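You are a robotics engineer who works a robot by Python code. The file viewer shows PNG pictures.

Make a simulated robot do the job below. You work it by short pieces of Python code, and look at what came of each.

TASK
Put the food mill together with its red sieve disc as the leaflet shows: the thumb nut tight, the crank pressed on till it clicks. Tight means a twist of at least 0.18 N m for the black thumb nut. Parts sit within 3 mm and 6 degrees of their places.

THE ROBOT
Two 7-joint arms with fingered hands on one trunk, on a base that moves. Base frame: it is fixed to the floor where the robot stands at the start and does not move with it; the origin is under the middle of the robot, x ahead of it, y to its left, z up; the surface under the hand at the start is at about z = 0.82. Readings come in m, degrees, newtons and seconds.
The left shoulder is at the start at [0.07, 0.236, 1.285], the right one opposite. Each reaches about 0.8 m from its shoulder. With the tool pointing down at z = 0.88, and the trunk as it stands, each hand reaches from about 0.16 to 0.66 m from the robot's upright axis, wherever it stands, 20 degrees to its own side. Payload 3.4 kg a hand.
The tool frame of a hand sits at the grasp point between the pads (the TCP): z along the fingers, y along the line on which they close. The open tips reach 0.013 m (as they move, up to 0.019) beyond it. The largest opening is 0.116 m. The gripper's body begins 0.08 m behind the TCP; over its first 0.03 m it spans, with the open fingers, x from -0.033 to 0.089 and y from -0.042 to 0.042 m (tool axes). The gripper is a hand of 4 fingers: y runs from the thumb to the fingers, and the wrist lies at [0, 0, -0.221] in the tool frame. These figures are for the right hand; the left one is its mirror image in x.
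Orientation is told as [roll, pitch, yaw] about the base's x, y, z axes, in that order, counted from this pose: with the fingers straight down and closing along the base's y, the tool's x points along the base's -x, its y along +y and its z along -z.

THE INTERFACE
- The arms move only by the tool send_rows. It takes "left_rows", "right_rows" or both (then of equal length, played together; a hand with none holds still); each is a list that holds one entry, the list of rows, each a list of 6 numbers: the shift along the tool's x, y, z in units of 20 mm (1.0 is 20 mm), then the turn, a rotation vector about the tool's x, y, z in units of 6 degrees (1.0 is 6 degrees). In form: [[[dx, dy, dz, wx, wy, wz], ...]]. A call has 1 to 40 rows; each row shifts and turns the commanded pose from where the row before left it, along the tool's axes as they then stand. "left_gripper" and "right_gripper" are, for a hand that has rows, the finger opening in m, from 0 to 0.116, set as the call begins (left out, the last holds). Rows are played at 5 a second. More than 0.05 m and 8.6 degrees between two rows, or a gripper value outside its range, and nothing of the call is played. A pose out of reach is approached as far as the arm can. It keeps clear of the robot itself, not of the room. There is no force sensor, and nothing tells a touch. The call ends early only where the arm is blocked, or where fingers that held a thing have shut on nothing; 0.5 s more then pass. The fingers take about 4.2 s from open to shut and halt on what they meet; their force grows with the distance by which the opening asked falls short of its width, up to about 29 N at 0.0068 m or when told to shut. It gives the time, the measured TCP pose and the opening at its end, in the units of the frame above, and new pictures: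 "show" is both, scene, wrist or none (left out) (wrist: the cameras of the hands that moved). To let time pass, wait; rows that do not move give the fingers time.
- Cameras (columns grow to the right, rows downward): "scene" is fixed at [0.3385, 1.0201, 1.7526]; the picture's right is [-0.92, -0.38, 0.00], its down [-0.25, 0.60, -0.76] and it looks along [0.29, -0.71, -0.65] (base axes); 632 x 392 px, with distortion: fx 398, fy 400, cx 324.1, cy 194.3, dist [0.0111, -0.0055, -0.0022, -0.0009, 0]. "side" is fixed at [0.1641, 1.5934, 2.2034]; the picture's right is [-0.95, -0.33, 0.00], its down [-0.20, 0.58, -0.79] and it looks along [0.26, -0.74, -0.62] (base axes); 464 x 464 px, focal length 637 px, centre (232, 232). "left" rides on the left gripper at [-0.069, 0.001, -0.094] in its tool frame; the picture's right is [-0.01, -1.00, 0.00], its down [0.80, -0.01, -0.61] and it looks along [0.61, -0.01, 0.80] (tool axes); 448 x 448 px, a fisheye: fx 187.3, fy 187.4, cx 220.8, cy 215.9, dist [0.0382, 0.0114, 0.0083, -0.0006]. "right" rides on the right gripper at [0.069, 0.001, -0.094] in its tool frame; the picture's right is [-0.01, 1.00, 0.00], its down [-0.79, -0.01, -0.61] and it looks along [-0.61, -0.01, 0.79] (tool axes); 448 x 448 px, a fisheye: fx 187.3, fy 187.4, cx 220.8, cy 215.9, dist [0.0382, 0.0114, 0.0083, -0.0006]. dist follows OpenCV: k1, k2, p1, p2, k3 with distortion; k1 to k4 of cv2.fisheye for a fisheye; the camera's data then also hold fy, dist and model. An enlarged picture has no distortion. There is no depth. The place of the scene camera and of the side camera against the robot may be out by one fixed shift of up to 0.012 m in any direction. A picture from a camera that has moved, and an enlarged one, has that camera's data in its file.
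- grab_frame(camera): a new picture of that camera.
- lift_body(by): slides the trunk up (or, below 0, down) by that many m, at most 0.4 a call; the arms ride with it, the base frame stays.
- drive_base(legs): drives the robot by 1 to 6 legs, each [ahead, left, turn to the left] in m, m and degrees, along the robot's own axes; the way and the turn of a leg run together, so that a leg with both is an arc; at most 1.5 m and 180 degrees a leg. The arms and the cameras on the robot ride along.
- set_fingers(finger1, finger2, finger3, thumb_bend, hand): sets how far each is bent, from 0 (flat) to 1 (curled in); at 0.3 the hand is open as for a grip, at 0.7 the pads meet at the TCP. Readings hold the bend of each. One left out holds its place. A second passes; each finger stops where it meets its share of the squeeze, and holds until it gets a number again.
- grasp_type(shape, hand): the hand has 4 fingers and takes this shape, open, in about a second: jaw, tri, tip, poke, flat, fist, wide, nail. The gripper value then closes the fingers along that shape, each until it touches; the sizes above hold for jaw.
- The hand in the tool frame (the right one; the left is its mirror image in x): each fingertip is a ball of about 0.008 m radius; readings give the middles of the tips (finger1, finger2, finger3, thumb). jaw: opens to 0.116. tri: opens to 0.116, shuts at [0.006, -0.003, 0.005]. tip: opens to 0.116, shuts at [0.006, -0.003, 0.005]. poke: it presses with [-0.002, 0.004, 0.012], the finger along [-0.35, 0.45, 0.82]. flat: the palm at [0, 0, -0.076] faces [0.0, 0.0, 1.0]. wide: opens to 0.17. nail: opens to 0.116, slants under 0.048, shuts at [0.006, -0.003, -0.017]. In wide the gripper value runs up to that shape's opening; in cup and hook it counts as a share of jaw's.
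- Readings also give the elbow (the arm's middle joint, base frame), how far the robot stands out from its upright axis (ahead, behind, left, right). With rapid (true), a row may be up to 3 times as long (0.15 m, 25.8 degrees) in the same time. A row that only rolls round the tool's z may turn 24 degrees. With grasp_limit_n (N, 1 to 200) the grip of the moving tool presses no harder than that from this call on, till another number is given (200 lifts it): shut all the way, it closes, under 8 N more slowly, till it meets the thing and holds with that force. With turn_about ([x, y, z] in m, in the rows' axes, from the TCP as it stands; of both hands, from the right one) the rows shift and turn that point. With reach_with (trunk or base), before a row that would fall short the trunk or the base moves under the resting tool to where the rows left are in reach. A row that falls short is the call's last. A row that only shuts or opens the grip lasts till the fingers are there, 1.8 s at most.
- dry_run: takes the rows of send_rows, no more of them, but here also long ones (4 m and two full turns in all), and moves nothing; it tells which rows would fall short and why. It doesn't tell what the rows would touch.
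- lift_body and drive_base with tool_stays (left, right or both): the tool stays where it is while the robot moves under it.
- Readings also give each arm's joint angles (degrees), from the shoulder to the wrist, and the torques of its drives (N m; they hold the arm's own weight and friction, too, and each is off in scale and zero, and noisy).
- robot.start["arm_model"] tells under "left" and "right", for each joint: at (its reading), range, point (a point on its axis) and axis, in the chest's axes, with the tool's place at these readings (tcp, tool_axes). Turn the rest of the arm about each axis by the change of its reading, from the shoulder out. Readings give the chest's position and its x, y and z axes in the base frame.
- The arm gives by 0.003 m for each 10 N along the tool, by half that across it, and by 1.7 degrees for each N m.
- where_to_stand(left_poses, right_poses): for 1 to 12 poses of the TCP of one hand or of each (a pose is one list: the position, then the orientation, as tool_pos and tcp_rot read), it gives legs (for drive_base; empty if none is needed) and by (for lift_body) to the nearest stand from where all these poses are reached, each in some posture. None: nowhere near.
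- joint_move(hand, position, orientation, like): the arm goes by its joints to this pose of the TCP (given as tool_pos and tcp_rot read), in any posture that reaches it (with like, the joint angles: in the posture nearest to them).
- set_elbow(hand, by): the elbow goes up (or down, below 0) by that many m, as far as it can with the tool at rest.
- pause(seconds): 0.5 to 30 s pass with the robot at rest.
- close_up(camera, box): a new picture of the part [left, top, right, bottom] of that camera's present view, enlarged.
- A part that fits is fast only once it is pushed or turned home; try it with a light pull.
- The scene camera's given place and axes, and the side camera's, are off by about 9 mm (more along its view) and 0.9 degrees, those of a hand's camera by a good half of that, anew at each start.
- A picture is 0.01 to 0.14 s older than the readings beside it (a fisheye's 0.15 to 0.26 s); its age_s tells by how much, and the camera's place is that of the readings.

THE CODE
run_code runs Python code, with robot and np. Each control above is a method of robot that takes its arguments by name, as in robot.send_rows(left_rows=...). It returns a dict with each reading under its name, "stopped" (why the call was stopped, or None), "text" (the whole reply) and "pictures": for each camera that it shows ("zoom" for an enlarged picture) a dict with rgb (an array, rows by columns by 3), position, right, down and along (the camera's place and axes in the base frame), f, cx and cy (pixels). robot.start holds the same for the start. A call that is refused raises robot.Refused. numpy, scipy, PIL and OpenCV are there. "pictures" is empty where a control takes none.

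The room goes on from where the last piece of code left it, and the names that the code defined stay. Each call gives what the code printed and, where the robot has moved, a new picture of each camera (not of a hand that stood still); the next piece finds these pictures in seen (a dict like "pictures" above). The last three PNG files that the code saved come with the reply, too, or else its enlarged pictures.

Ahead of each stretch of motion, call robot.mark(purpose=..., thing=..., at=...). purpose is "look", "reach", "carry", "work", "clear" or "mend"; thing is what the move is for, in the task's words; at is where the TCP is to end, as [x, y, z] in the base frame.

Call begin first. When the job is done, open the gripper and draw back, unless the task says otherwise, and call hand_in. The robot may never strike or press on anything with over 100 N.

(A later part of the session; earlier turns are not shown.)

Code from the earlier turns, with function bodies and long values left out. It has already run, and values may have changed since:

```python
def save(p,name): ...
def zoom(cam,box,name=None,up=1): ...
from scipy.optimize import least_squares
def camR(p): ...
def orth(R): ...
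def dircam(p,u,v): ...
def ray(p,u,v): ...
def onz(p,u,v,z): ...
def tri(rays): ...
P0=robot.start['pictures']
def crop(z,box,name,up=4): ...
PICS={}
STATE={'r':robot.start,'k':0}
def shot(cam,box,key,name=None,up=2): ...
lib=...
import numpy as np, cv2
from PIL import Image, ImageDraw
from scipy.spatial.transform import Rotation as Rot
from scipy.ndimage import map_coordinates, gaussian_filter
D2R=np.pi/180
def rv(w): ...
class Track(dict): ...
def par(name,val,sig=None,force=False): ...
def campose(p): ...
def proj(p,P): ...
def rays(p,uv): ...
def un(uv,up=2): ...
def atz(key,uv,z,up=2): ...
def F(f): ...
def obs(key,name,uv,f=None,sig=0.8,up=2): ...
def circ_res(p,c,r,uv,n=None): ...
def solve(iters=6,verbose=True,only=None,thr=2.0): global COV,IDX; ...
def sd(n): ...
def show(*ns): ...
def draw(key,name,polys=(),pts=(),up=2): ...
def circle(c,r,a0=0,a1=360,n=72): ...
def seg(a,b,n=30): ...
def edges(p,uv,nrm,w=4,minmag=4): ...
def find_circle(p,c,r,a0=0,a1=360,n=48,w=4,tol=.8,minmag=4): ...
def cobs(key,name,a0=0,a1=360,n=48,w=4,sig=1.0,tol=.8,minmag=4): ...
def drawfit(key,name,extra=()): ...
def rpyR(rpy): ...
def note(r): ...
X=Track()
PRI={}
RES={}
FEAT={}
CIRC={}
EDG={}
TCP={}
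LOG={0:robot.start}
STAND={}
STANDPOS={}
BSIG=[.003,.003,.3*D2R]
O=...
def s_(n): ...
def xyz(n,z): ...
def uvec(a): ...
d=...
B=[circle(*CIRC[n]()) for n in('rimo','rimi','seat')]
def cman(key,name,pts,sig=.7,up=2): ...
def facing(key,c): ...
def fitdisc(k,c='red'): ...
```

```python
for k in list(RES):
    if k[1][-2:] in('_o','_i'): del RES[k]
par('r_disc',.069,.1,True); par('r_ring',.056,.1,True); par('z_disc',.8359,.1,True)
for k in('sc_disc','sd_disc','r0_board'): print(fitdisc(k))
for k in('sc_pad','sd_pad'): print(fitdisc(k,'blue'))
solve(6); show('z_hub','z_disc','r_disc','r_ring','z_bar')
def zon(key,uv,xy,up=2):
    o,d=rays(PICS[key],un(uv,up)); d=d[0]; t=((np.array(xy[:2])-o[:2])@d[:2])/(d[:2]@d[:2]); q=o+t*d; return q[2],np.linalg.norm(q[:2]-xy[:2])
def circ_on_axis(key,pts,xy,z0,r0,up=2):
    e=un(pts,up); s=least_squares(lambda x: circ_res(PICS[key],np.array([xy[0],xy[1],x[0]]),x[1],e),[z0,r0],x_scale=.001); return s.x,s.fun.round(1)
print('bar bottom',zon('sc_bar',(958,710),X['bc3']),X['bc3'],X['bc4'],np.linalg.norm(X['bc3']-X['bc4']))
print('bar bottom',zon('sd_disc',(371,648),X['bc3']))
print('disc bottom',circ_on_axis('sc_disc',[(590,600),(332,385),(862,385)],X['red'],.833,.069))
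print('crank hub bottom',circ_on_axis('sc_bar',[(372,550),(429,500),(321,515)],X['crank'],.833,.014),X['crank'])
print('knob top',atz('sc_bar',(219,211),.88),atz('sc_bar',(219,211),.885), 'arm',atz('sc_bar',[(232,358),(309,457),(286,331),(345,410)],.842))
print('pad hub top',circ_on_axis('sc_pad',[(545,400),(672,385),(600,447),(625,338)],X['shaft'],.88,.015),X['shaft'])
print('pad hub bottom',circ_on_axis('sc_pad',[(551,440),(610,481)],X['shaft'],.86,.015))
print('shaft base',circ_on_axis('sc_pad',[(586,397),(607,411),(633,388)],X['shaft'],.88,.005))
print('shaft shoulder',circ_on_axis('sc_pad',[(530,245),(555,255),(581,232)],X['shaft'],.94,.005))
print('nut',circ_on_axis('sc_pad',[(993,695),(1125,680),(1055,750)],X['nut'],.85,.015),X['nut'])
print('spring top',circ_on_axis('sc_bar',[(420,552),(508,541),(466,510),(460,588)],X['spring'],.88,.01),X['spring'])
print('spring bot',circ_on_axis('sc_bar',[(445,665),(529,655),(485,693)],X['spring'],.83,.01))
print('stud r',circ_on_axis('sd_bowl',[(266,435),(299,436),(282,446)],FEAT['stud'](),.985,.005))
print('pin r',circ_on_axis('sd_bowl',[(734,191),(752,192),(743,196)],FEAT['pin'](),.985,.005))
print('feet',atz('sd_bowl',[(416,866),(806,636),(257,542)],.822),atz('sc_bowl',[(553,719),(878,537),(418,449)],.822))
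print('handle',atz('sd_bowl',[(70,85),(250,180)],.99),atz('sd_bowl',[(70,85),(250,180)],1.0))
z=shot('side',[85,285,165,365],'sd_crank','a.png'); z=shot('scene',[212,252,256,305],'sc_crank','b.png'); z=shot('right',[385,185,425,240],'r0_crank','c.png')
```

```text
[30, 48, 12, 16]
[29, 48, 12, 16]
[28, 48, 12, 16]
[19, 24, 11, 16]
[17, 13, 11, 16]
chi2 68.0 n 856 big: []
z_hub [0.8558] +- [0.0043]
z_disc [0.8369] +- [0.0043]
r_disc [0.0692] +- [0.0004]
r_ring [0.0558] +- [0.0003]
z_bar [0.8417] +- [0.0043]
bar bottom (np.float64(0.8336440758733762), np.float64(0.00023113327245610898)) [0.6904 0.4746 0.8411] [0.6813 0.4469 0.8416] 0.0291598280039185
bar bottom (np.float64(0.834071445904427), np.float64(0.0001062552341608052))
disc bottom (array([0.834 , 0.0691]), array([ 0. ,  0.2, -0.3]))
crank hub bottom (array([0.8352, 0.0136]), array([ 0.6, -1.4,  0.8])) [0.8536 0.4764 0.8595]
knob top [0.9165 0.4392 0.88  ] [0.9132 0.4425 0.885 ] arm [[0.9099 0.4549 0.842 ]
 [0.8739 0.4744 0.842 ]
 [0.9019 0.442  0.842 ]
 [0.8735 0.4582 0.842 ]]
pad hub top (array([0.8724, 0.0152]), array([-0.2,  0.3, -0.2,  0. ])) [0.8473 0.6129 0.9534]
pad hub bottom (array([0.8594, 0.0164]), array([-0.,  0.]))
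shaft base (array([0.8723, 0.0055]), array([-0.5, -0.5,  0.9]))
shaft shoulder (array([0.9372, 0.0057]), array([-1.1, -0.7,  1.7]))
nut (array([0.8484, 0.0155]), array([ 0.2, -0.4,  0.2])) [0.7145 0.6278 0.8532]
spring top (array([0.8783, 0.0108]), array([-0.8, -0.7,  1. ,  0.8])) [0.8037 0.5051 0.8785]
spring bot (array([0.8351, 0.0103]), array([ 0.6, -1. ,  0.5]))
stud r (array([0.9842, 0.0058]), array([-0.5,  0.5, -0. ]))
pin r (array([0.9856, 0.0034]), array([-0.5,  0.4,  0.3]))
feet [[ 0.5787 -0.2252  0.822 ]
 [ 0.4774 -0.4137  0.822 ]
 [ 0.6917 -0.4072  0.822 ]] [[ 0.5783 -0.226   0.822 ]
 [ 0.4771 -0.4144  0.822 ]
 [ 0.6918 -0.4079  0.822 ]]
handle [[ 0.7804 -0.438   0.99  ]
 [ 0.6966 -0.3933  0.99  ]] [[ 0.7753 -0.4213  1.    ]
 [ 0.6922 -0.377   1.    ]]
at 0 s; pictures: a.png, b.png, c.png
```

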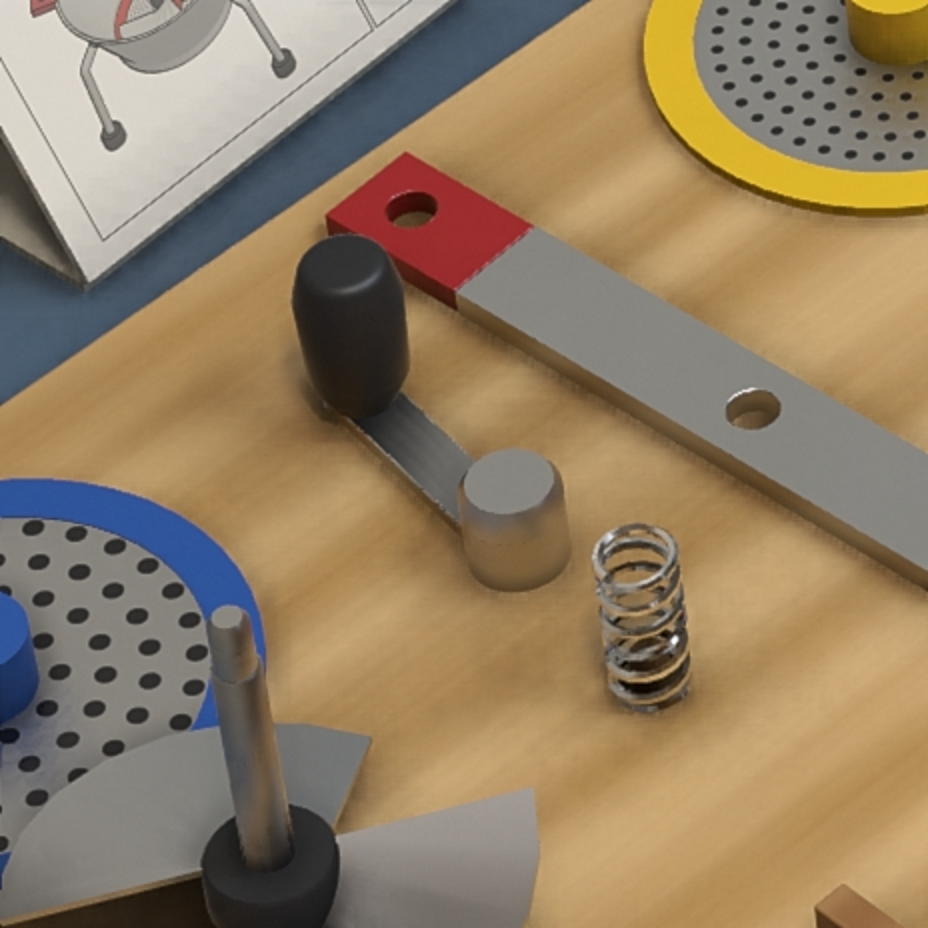

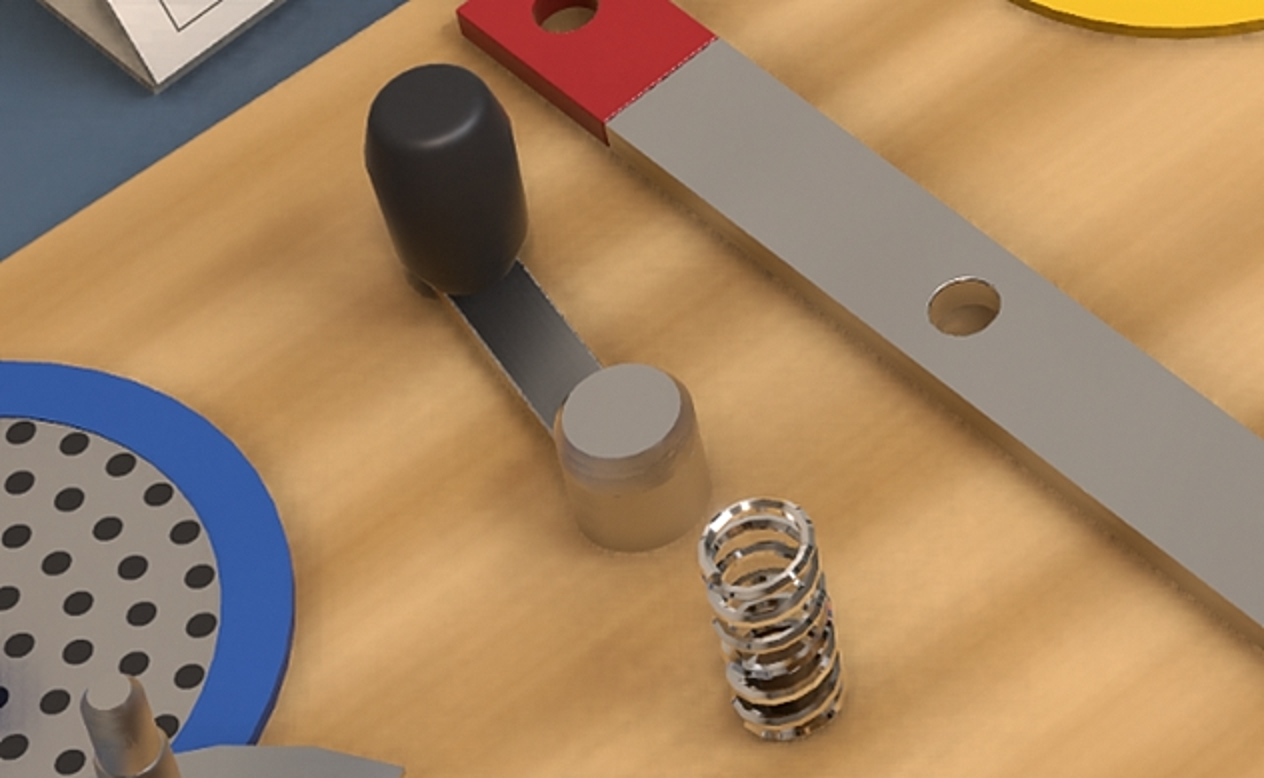

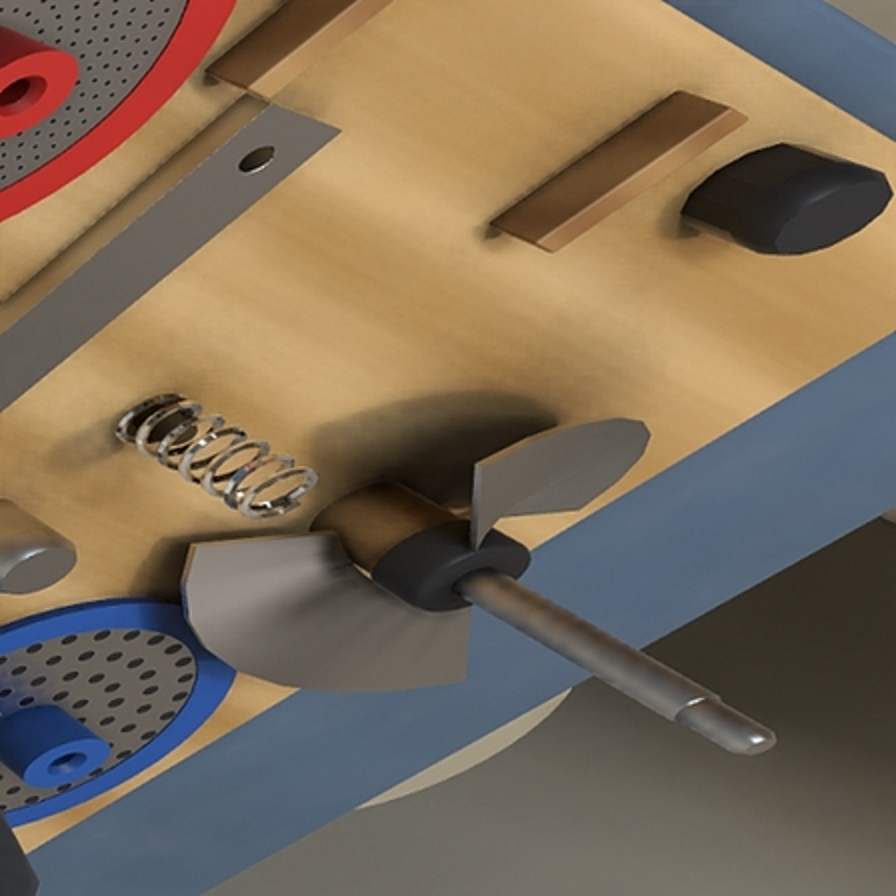

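```python
obs('r0_crank','shaft',(757,740)); obs('r0_crank','nut',(834,214)); obs('r0_crank','bluehub',(68,762)); obs('r0_crank','bh3',(257,159)); obs('r0_crank','t1',(190,544)); obs('r0_crank','t4',(467,682)); obs('r0_crank','t2',(477,464))
obs('sd_crank','bh1',(411,209)); par('knob',[.915,.44,.882],.1); obs('sd_crank','knob',(345,262)); obs('sc_crank','knob',(431,103))
solve(5); show('shaft','nut','knob','crank','spring')
z=shot('side',[200,200,464,464],'sd_base')
fe=atz('sc_disc',[(1101,372),(625,777)],.834); print(fe); d=fe[1]-fe[0]; aU=np.arctan2(d[1],d[0]); print(np.degrees(aU))
U=uvec(aU); V=uvec(aU-np.pi/2)
def uv(P): P=np.atleast_2d(P); return np.stack([P[:,:2]@U[:2],P[:,:2]@V[:2]],1).squeeze()
print('board front',uv(fe)); print('table front',uv(atz('sc_disc',[(1260,330),(715,777)],.823)))
print('leg',uv(atz('sd_base',[(537,540),(551,527)],0)))
for h in(.15,.2,.25): print('base',h,atz('sd_base',[(553,615),(525,760),(640,555),(830,597),(600,865),(800,915),(575,575),(535,820)],h)[:,:2].round(3).tolist())
print('bumper',atz('sd_base',[(503,850),(530,920)],.06))
PICS['sc0']=dict(P0['scene'],cam='scene',k=0); PICS['sd0']=dict(P0['side'],cam='side',k=0)
print('green shelf',uv(atz('sd0',[(386,193)],0,1)))
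for n in('bowl','red','shaft','spring','bar','nut','crank'): print(n,uv(X[n]))
print('leaflet',uv(atz('sc0',[(201,257),(296,190)],.823,1)))
```

```text
chi2 82.1 n 876 big: []
shaft [0.8473 0.6123 0.9521] +- [0.004  0.0045 0.004 ]
nut [0.7131 0.6293 0.8556] +- [0.0037 0.0044 0.0043]
knob [0.9124 0.4435 0.8858] +- [0.0043 0.0044 0.0048]
crank [0.8532 0.4766 0.8597] +- [0.0038 0.0041 0.0042]
spring [0.8032 0.5054 0.8787] +- [0.0037 0.0041 0.0042]
[[0.5509 0.2997 0.834 ]
 [0.6169 0.4589 0.834 ]]
67.48142734290366
board front [[0.4879 0.3941]
 [0.6601 0.3941]]
table front [[0.4406 0.3789]
 [0.6398 0.3841]]
leg [[-0.28    0.4035]
 [-0.3106  0.402 ]]
base 0.15 [[0.22, -0.17], [0.213, 0.039], [0.138, -0.293], [-0.082, -0.302], [0.115, 0.142], [-0.088, 0.134], [0.206, -0.238], [0.189, 0.11]]
base 0.2 [[0.218, -0.127], [0.212, 0.076], [0.138, -0.248], [-0.076, -0.256], [0.116, 0.177], [-0.082, 0.169], [0.205, -0.193], [0.188, 0.146]]
base 0.25 [[0.217, -0.084], [0.211, 0.114], [0.139, -0.202], [-0.07, -0.209], [0.117, 0.213], [-0.076, 0.205], [0.204, -0.149], [0.188, 0.182]]
bumper [[0.2168 0.0945 0.06  ]
 [0.173  0.1696 0.06  ]]
green shelf [-1.5007  0.9542]
bowl [-0.0964  0.6699]
red [0.5819 0.4858]
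shaft [0.8901 0.5482]
spring [0.7744 0.5484]
bar [0.6993 0.5922]
nut [0.8544 0.4177]
crank [0.767  0.6056]
leaflet [[0.7735 0.7759]
 [0.3546 0.8073]]
at 0 s; pictures: 041_zoom.png
```

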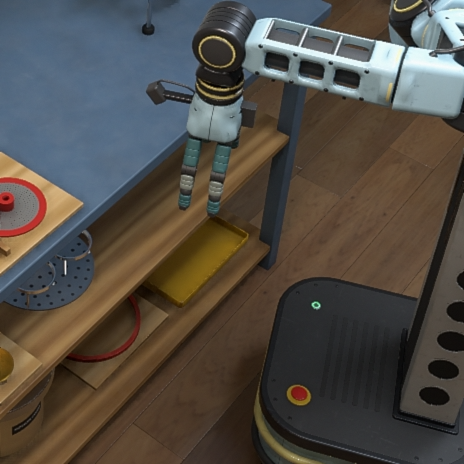

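```python
lib2=r'''
from scipy.interpolate import PchipInterpolator
def brief(r,h='left'):
    print('t',r['t'],'stop',r['stopped'],'pos',np.array(r[h+'_tool_pos']),'rot',r[h+'_tcp_rot'],'open',r[h+'_opening'],'base',r['robot x, y, heading'],'chest z',r['chest position'][2])
    print('  q',r[h+'_joint angles'],'tau',r[h+'_joint torques'],'elbow',r[h+'_elbow']); print('  tips',r[h+'_fingertips'],r[h+'_bend'])
def cur(h='left'):
    r=STATE['r']; return np.array(r[h+'_tool_pos']),rpyR(r[h+'_tcp_rot'])
def yawR(y): return rpyR([0,0,y])
def rows_from(poses,p,R):
    out=[]
    for q,Q in poses:
        out.append([*(R.T@(q-p)/.02),*(Rot.from_matrix(R.T@Q).as_rotvec()/D2R/6)]); p,R=q,Q
    return [[float(x) for x in r] for r in out]
def path(pts,R1=None,dyaw=None,step=.03,astep=7.5,rad=.04,turn=(0,1),h='left',start=None):
    # smooth path through pts (corners rounded), orientation blends to R1 over the share `turn` of the way
    p0,R0=start or cur(h); P=[p0]+[np.array(p,float) for p in pts]; C=[P[0]]
    for i in range(1,len(P)-1):
        a,b,c=P[i-1],P[i],P[i+1]; la,lc=np.linalg.norm(b-a),np.linalg.norm(c-b)
        s=b+(a-b)*min(rad/la,.5); e=b+(c-b)*min(rad/lc,.5)
        C+=[(1-t)**2*s+2*t*(1-t)*b+t*t*e for t in np.linspace(0,1,15)]
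    C=np.array(C+[P[-1]]); S=np.r_[0,np.cumsum(np.linalg.norm(np.diff(C,axis=0),axis=1)+1e-9)]
    R1=R0 if R1 is None else R1
    M=R1@R0.T; dy=np.degrees(np.arctan2(M[1,0]-M[0,1],M[0,0]+M[1,1]))
    if dyaw is not None: dy+=360*round((dyaw-dy)/360)
    w=Rot.from_matrix((rv([0,0,dy*D2R])@R0).T@R1).as_rotvec()
    for n in range(1,400):
        t=np.arange(1,n+1)/n; tm=t-.5/n; v=np.minimum(1,np.minimum(tm,1-tm)/.22+.15); s=np.cumsum(v)/v.sum()
        a=np.clip((s-turn[0])/(turn[1]-turn[0]),0,1)
        poses=[(np.array([np.interp(x*S[-1],S,C[:,j]) for j in range(3)]),rv([0,0,dy*D2R*y])@R0@rv(w*y)) for x,y in zip(s,a)]
        rows=np.array(rows_from(poses,p0,R0))
        if np.linalg.norm(rows[:,:3],axis=1).max()*.02<=step and np.linalg.norm(rows[:,3:],axis=1).max()*6<=astep: break
    return rows.tolist()
def play(rows,grip=None,h='left',quiet=False,**kw):
    for i in range(0,len(rows),40):
        a={h+'_rows':[rows[i:i+40]]}
        if grip is not None and i==0: a[h+'_gripper']=float(grip)
        r=note(robot.send_rows(**a,**kw))
        if r['stopped']: break
    if not quiet or r['stopped']: brief(r,h)
    return r
def dry(rows,h='left'): print(len(rows),'rows:',robot.dry_run(**{h+'_rows':[rows[:40]]})['text'])
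def mark(p,t,at): robot.mark(purpose=p,thing=t,at=[float(x) for x in at])
def leg_to(u,v,head=-22.5):
    x,y,hd=STATE['r']['robot x, y, heading']; d=u*U+v*V-np.array([x,y,0]); dh=head-hd
    if abs(dh)<1.0: dh=0
    b=rv([0,0,-(hd+dh/2)*D2R])@d/np.sinc(dh/360); return [float(b[0]),float(b[1]),float(dh)]
def drive(u,v,head=-22.5):
    l=leg_to(u,v,head); r=robot.drive_base(legs=[l]); STATE['b']=STATE.get('b',0)+1; note(r)
    STANDPOS[STATE['b']]=np.array([*r['robot x, y, heading'][:2],0]); print('leg',np.array(l),'uv',uv(STANDPOS[STATE['b']])); brief(r); return r
def frame(cam,key=None):
    p=robot.grab_frame(camera=cam)['pictures'][cam]; p['cam']=cam; p['k']=STATE['k']
    if key: PICS[key]=p
    return p
def look(cam,P,rad,key,name=None,up=2):
    ck=(cam,STATE['k'] if cam in('left','right') else 0)
    if ck not in FR: FR[ck]=frame(cam)
    p=FR[ck]; P=np.array(P,float); _,R=campose(p); c=proj(p,P)[0]
    e=proj(p,P+rad*np.r_[np.eye(3),-np.eye(3)]); m=max(np.abs(e-c).max(),6); H,W=p['rgb'].shape[:2]
    box=[max(0,c[0]-m),max(0,c[1]-m),min(W,c[0]+m),min(H,c[1]+m)]
    return shot(cam,box,key,name,up)
'''
exec(lib2); FR={}
# pictures of the hands from the start, for the cameras' fit
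look('scene',cur()[0]+[0,0,.1],.14,'sc_lh0'); look('side',cur()[0]+[0,0,.1],.14,'sd_lh0'); look('side',cur('right')[0]+[0,0,.1],.14,'sd_rh0'); look('scene',cur('right')[0]+[0,0,.07],.1,'sc_rh0'); shot('left',[120,0,400,280],'l0_wide')
mark('reach','red sieve disc',xyz('red',.853))
r=drive(.06,.105)
```

```text
leg [  0.115    0.0382 -22.6   ] uv [0.0625 0.1054]
t 2.4 stop None pos [0.6014 0.347  1.1582] rot [-0.1, 0.1, -22.6] open 0.1161 base [0.1213, 0.0174, -22.8] chest z 1.2846
  q [44.4, 116.4, -40.2, 113.0, -70.1, 89.3, -85.1] tau [2.8, 7.0, 4.04, -3.39, -0.01, 0.06, 0.03] elbow [0.3177, 0.4627, 1.377]
  tips [[-0.0186, 0.0659, 0.0052], [0.0184, 0.0659, 0.0051], [0.0188, -0.0666, 0.0052], [-0.0199, -0.0662, 0.0052]] [0.3, 0.3, 0.3, 0.3]
at 2 s; pictures: scene, right, left, side, 046_zoom.png, 047_zoom.png, 048_zoom.png
```

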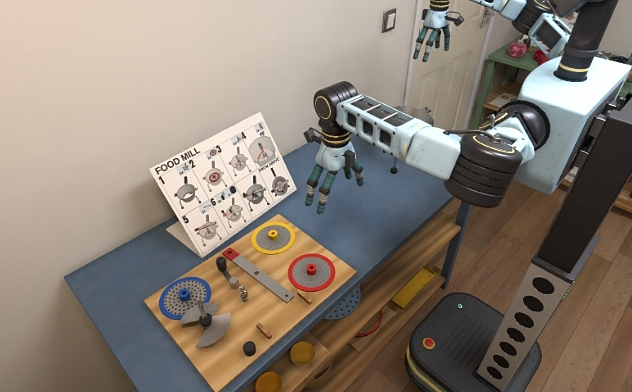

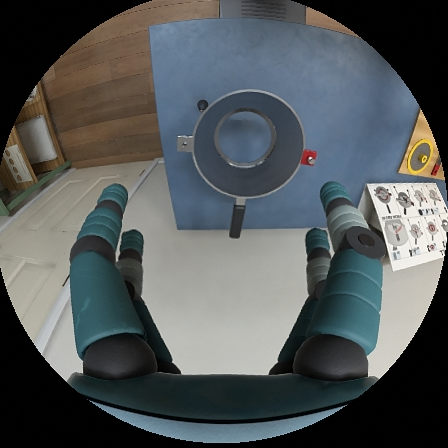

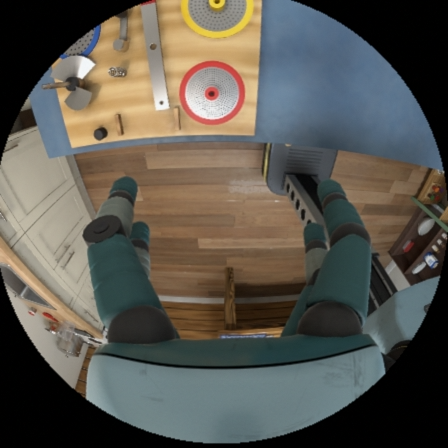

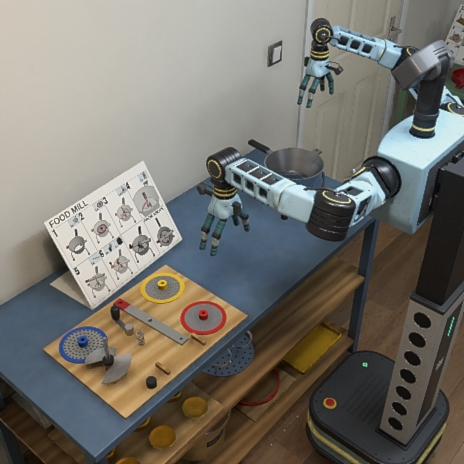

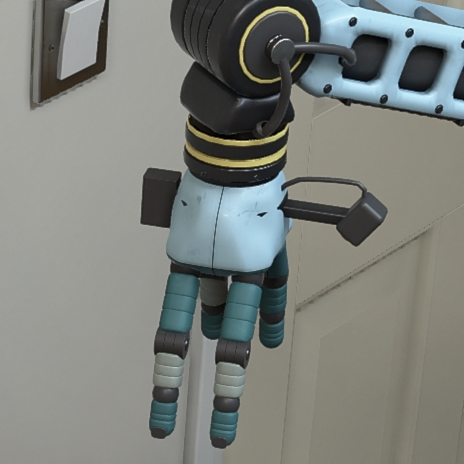

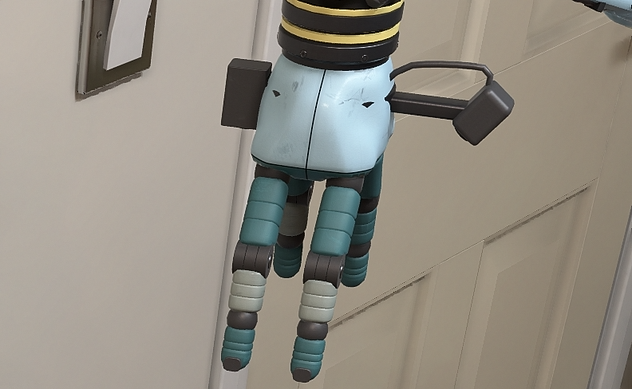

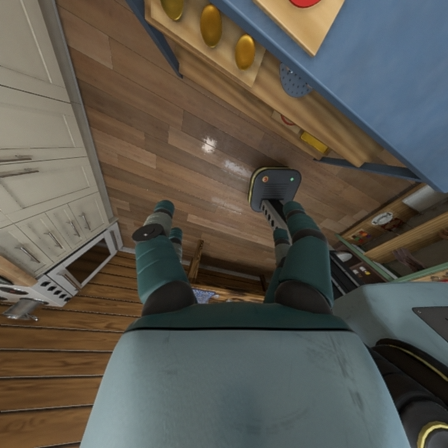

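```python
def toolpose(h,k):
    t,R=TCP[(h,k)]; n='n_%s_%d'%(h,k); par(n,np.zeros(6),[.0004]*3+[.08*D2R]*3); e=X[n]; R=rv(e[3:])@R; t=t+e[:3]
    b=STAND.get(k,0)
    if b:
        n='b_%d'%b; par(n,np.zeros(3),BSIG); e=X[n]; E=rv([0,0,e[2]]); c0=STANDPOS[b]; R=E@R; t=c0+E@(t-c0)+np.array([e[0],e[1],0])
    return t,R
look('left',xyz('red',.84),.08,'l1_disc'); look('left',[.79,.54,.85],.125,'l1_parts'); look('right',xyz('bowl',.98),.15,'r1_bowl')
look('scene',cur()[0]+[0,0,.12],.15,'sc_lh1'); look('side',cur()[0]+[0,0,.12],.15,'sd_lh1');look('side',cur('right')[0]+[0,0,.12],.15,'sd_rh1')
draw('l1_disc','a.png',[circle(*CIRC[n]()) for n in('red_o','red_i','red_h','red_c','c_bh3')])
draw('l1_parts','b.png',[circle(*CIRC[n]()) for n in('c_bh2','c_bh3')]+[X[n][None] for n in('nut','spring','crank','shaft','t1','t2','t3','t4')])
draw('r1_bowl','c.png',[circle(*CIRC[n]()) for n in('rimo','rimi','seat')]+[FEAT[n]()[None] for n in('stud','pin')])
```

```text
at 2 s; pictures: a.png, b.png, c.png
```

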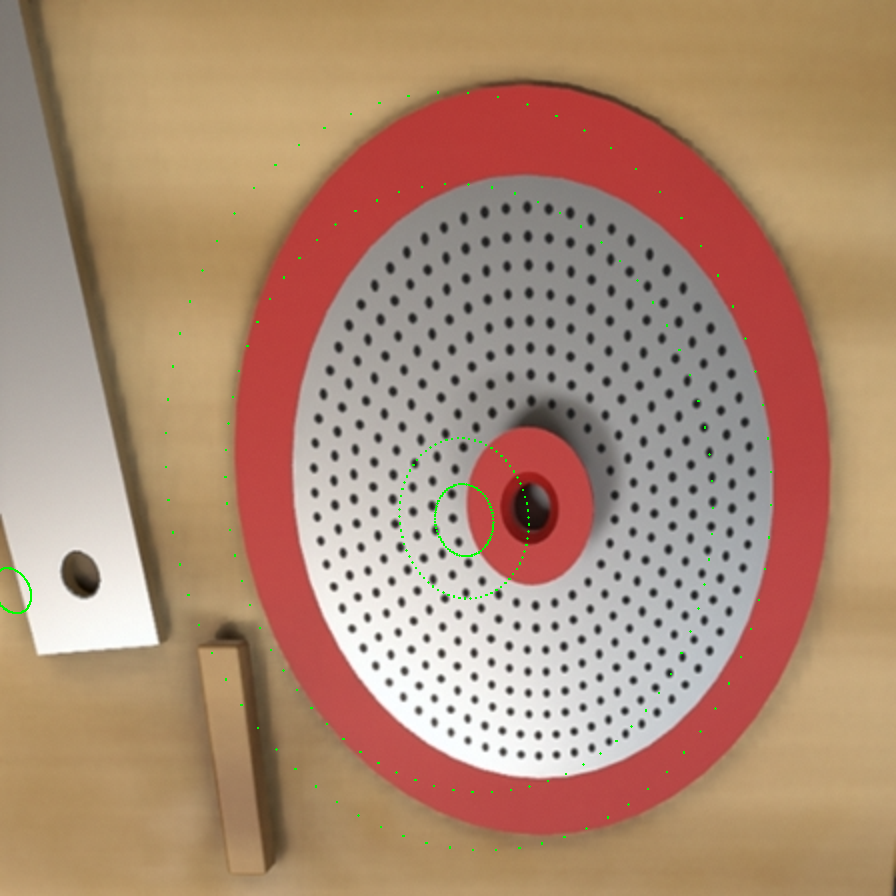

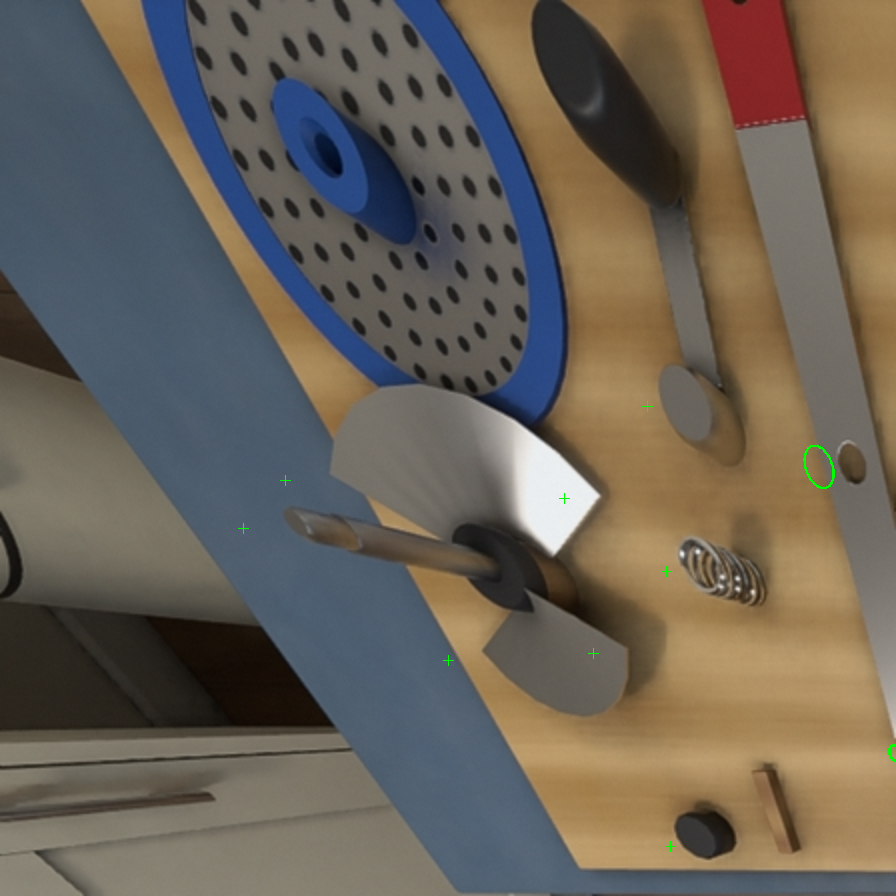

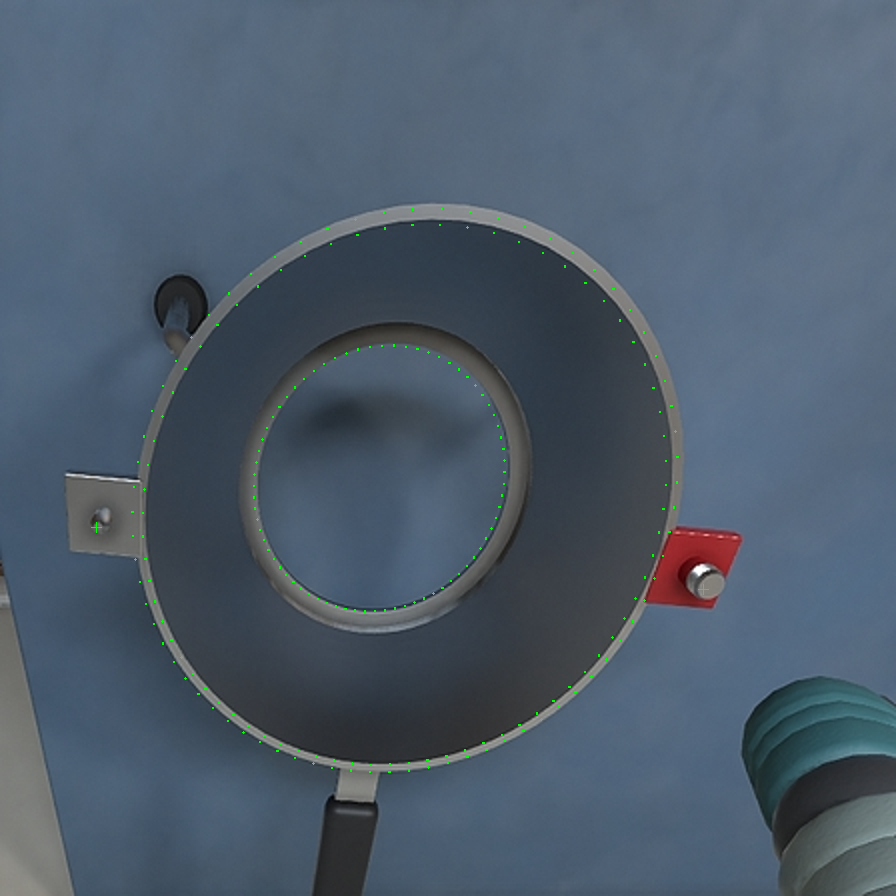

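```python
for n,a in dict(hub=(530,508),bh3=(81,574),bc3=(38,654),bc4=(160,643)).items(): obs('l1_disc',n,a)
for n,a in dict(bh2=(851,462),crank=(685,403),bluehub=(320,149),t1=(601,495),t4=(330,472),t3=(483,650),t2=(627,649),shaft=(292,520),nut=(699,836)).items(): obs('l1_parts',n,a)
for n,a in dict(stud=(709,585),pin=(96,520),rl2=(741,534),rl1=(715,609),rl3=(677,529),gl1=(66,473),gl2=(140,479)).items(): obs('r1_bowl',n,a)
solve(6); print(fitdisc('l1_disc'),cobs('l1_disc','red_h',w=3),cobs('r1_bowl','rimo',w=1.6),cobs('r1_bowl','rimi',w=1.6),cobs('r1_bowl','seat',w=3))
solve(6); show('cam_scene','cam_side','cam_left','cam_right','b_1','red','z_hub','bowl','z_rim','z_seat','r_seat','L')
def tipsW(h,k):
    t,R=toolpose(h,k); return t+np.array(LOG[k][h+'_fingertips'])@R.T
def ball(key,c,r=.008):
    o,R=campose(PICS[key]); d=(c-o)/np.linalg.norm(c-o); a=np.cross(d,[0,0,1]); a/=np.linalg.norm(a); b=np.cross(d,a); t=np.linspace(0,2*np.pi,30)
    return c+r*(np.cos(t)[:,None]*a+np.sin(t)[:,None]*b)
def handpolys(key,h):
    k=PICS[key]['k']; t,R=toolpose(h,k); return [ball(key,c) for c in tipsW(h,k)]+[seg(t,t-.2215*R[:,2])]
draw('sc_lh1','a.png',handpolys('sc_lh1','left')); draw('sd_lh0','b.png',handpolys('sd_lh0','left')); draw('sd_rh0','c.png',handpolys('sd_rh0','right'))
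```

```text
chi2 133.4 n 916 big: [(('sd_bowl', 'gl2'), 2.1)]
[29, 48, 12, 16] 48 44 46 47
chi2 149.3 n 1194 big: [(('sd_bowl', 'gl2'), 2.1), (('r0_crank', 'shaft'), 2.2), (('r1_bowl', 'pin'), 2.1)]
cam_scene [-0.0061 -0.0075  0.0152  0.0004 -0.0053  0.0066] +- [0.0034 0.0027 0.0043 0.001  0.0024 0.002 ]
cam_side [ 0.0052 -0.0045  0.0136  0.0029  0.004   0.0011] +- [0.0049 0.003  0.0072 0.001  0.0024 0.002 ]
cam_left [-0.005   0.0022 -0.0034 -0.0037 -0.001  -0.0055] +- [0.0024 0.0024 0.0025 0.0024 0.0026 0.0031]
cam_right [-0.002  -0.002   0.0039 -0.0006 -0.0086 -0.0041] +- [0.0026 0.0024 0.0025 0.0017 0.0022 0.0025]
b_1 [ 0.0022 -0.0001 -0.    ] +- [0.0014 0.0016 0.0022]
red [0.6718 0.3441] +- [0.0025 0.0023]
z_hub [0.8558] +- [0.0031]
bowl [ 0.5816 -0.3475  1.0735] +- [0.0028 0.003  0.0039]
z_rim [0.9837] +- [0.0028]
z_seat [0.8985] +- [0.0031]
r_seat [0.0612] +- [0.0003]
L [0.1202] +- [0.0005]
at 2 s; pictures: a.png, b.png, c.png
```

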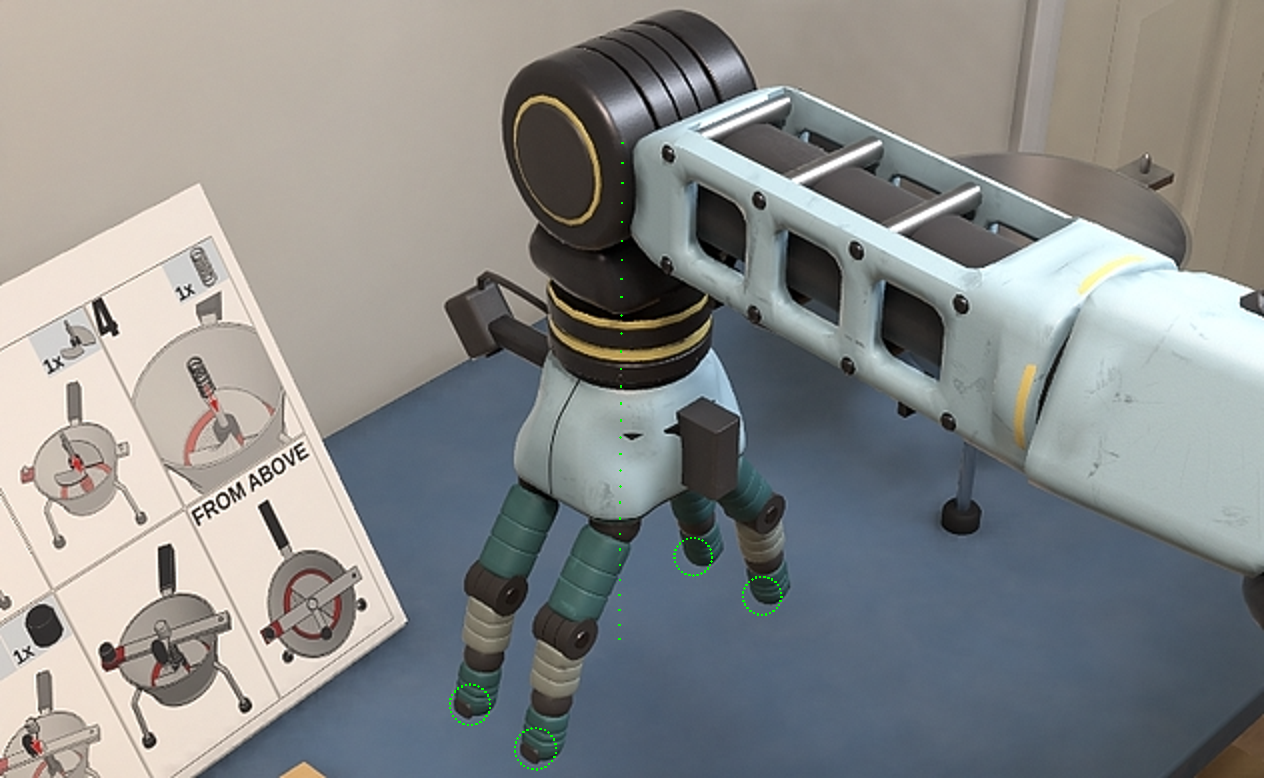

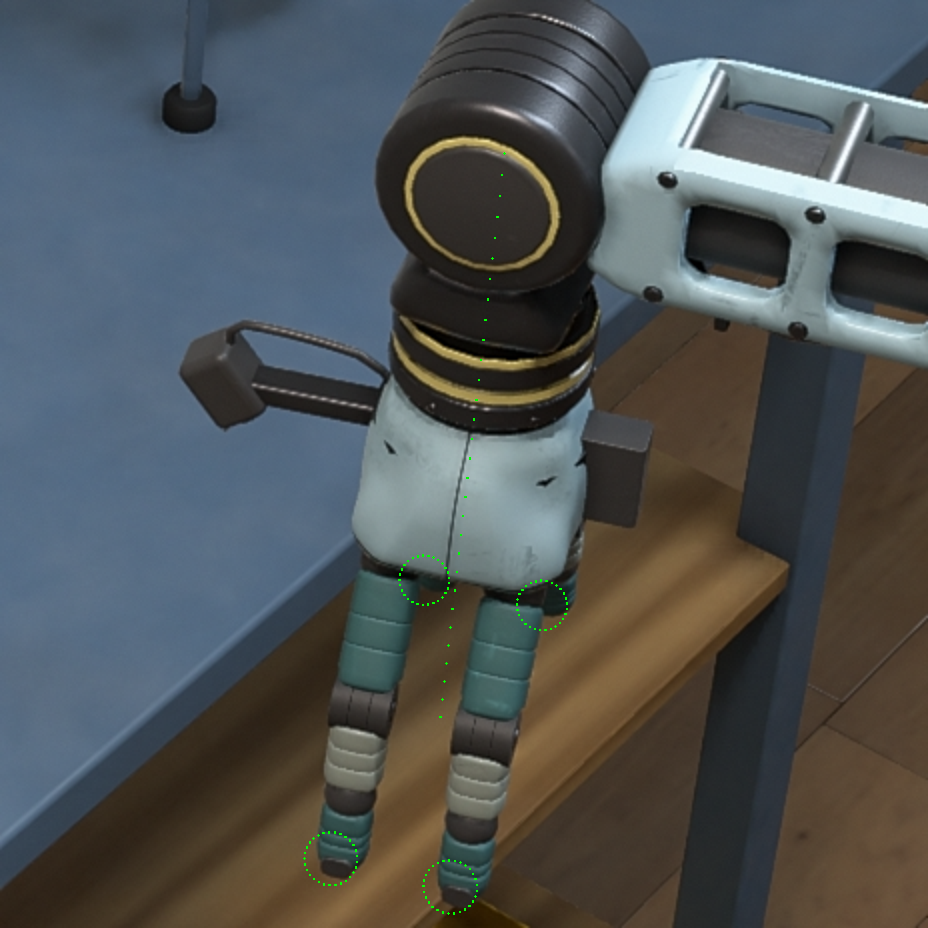

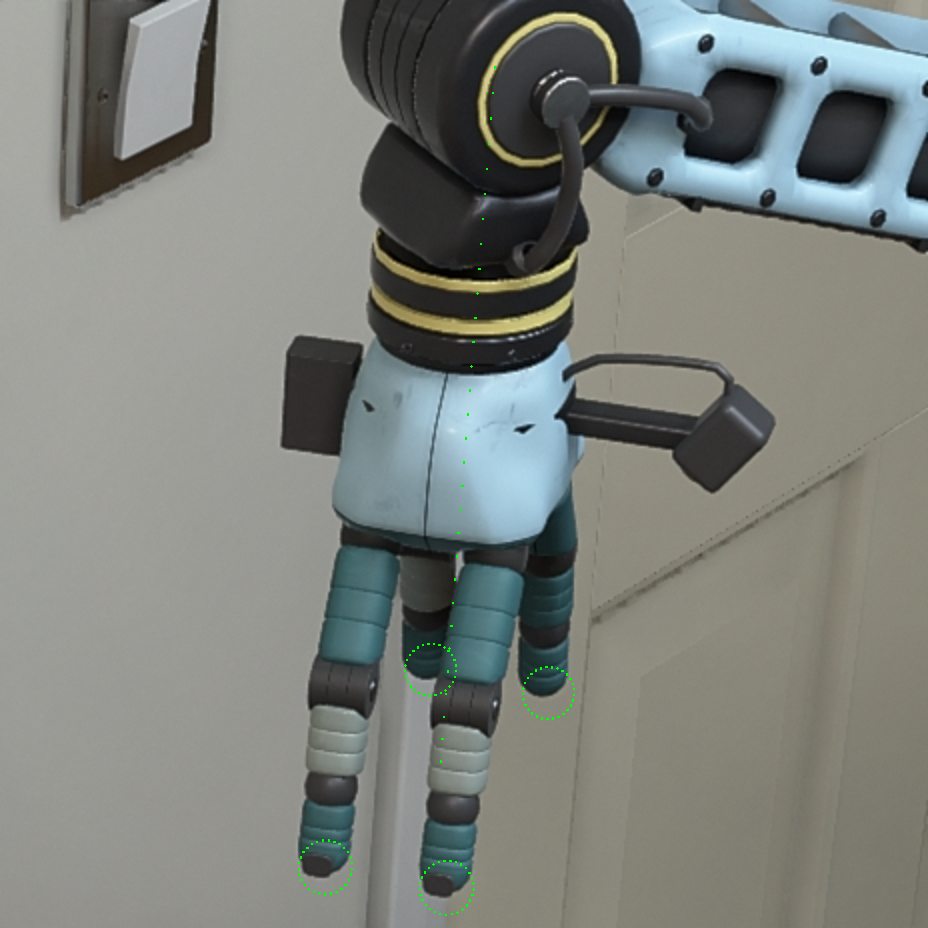

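```python
par('nail',[.003,.003],.005); par('wr',[.045,.0,.0],[.02,.0005,.0005]); par('r_wr',.022,.01); par('ring7',[-.152,.031],.02); par('ring7xy',[0,0],.0005)
def j6ring(h,k,side):
    t,R=toolpose(h,k); q7=LOG[k][h+'_joint angles'][6]; m=robot.start['arm_model'][h]
    T=np.array(m['tool_axes']).T; a6=T.T@np.array(m['axis'][5]); a7=T.T@np.array(m['axis'][6])
    ax=R@rv(-a7*(q7-m['at'][6])*D2R)@a6*side; w=X['wr']
    return t-(.2215+w[1])*R[:,2]+w[0]*ax+w[2]*np.cross(ax,R[:,2])*side,s_('r_wr'),ax
def yellow_ring(key,h):
    p=PICS[key]; k=p['k']; o,_=campose(p); c,r,ax=j6ring(h,k,1); side=1 if ax@(o-c)>0 else -1
    g=lambda: j6ring(h,k,side); im=p['rgb'].astype(int); m=(im[...,0]-im[...,2]>45)&(im[...,1]-im[...,2]>35)&(im[...,0]>110)
    n,lab,st,cen=cv2.connectedComponentsWithStats(m.astype(np.uint8)); yy,xx=np.nonzero(m); e=np.stack([xx,yy],1).astype(float); c,r,ax=g(); pc=proj(p,c)[0]; sc=p['f']/np.linalg.norm(c-o)
    e=e[np.linalg.norm(e-pc,axis=1)<.033*sc]; 
    s=least_squares(lambda x: circ_res(p,c,r+x[2]*1e-3,e+x[:2],ax),[0,0,0],loss='soft_l1'); s=least_squares(lambda x: circ_res(p,c,r+x[2]*1e-3,e+x[:2],ax),s.x,loss='cauchy',f_scale=1.5)
    print(key,len(e),s.x,np.std(s.fun)); u=pc-s.x[:2]; RES[(key,'j6')]=lambda:(proj(p,g()[0])[0]-u)/.5
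    return s.x
X['r_wr'][0]=.0205
for key,h in(('sc_lh0','left'),('sd_lh0','left'),('sc_lh1','left'),('sd_lh1','left'),('sd_rh0','right'),('sd_rh1','right')): yellow_ring(key,h)
def nailobs(key,h,i,a): 
    k=PICS[key]['k']
    def f():
        t,R=toolpose(h,k); q=np.array([.019*np.sign(LOG[k][h+'_fingertips'][i][0]),.066+X['nail'][0],.0052+X['nail'][1]]); return t+R@q
    obs(key,'nail%d'%i,a,f)
nailobs('sd_lh0','left',0,(337,869));nailobs('sd_lh0','left',1,(456,897));nailobs('sd_rh0','right',1,(316,865));nailobs('sd_rh0','right',0,(438,885));nailobs('sc_lh1','left',0,(464,709));nailobs('sc_lh1','left',1,(530,754))
solve(6); show('cam_scene','cam_side','cam_left','cam_right','b_1','red','z_hub','bowl','z_rim','z_seat','L','wr','nail','n_left_0','n_left_1','n_right_0','n_right_1')
def ringpoly(key,h):
    out=[]
    for s in(1,-1):
        c,r,ax=j6ring(h,PICS[key]['k'],s); a=np.cross(ax,[0,0,1]); b=np.cross(ax,a); t=np.linspace(0,2*np.pi,30); out.append(c+.0205*(np.cos(t)[:,None]*a+np.sin(t)[:,None]*b))
    return out
for key,h,f in(('sc_lh0','left','a.png'),('sd_lh1','left','b.png'),('sd_rh1','right','c.png')): draw(key,f,handpolys(key,h)+ringpoly(key,h))
```

```text
sc_lh0 518 [-9.8352 -5.8333 16.3673] 13.03422570066194
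sd_lh0 764 [-12.229   19.3831   0.7713] 16.9055335679233
sc_lh1 271 [-17.7486  12.6908   0.7236] 0.8414469052582944
sd_lh1 348 [-18.8369  14.5832   0.7147] 0.9256863201130683
sd_rh0 600 [12.0207 17.7883  0.6473] 1.0192547350695282
sd_rh1 482 [ 1.7856 17.8553  0.5333] 0.8918563475150856
chi2 1646.2 n 1218 big: [(('sd_bowl', 'gl2'), 2.1), (('r0_crank', 'shaft'), 2.3), (('r1_bowl', 'pin'), 2.1), (('sc_lh0', 'j6'), 27.1), (('sc_lh1', 'j6'), 2.1)]
cam_scene [-0.0109 -0.0068  0.0209 -0.0009 -0.0005  0.0088] +- [0.0012 0.001  0.0015 0.0009 0.0009 0.0008]
cam_side [-0.0024 -0.0007  0.0221  0.0033  0.0083  0.0041] +- [0.0017 0.0014 0.0025 0.0009 0.0009 0.0008]
cam_left [-0.0059 -0.0014 -0.0007 -0.004  -0.0031 -0.002 ] +- [0.0012 0.0013 0.0009 0.0023 0.002  0.0022]
cam_right [ 0.     -0.0063  0.0059 -0.0004 -0.0109 -0.0004] +- [0.0015 0.0008 0.001  0.0016 0.0015 0.0015]
b_1 [ 0.0008 -0.001  -0.0005] +- [0.0006 0.0008 0.0013]
red [0.6719 0.3432] +- [0.0008 0.0012]
z_hub [0.8529] +- [0.0014]
bowl [ 0.5785 -0.3457  1.068 ] +- [0.0008 0.0016 0.0026]
z_rim [0.9805] +- [0.0013]
z_seat [0.8956] +- [0.0015]
L [0.1198] +- [0.0002]
wr [0.0331 0.0002 0.0002] +- [0.0008 0.0005 0.0003]
nail [0.006  0.0015] +- [0.0011 0.0008]
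n_left_0 [-0.0002  0.0001 -0.0002 -0.0006  0.0002  0.0002] +- [0.0004 0.0004 0.0004 0.0013 0.0012 0.0014]
n_left_1 [-0.     -0.      0.0003  0.0007 -0.0002  0.    ] +- [0.0004 0.0004 0.0004 0.0013 0.0013 0.0014]
n_right_0 [ 0.0001 -0.0001  0.0002 -0.0004 -0.0013 -0.0004] +- [0.0004 0.0004 0.0003 0.0012 0.0011 0.0012]
n_right_1 [ 0.      0.     -0.0002  0.0005  0.0008 -0.0001] +- [0.0004 0.0004 0.0003 0.0012 0.0011 0.0013]
at 2 s; pictures: a.png, b.png, c.png
```

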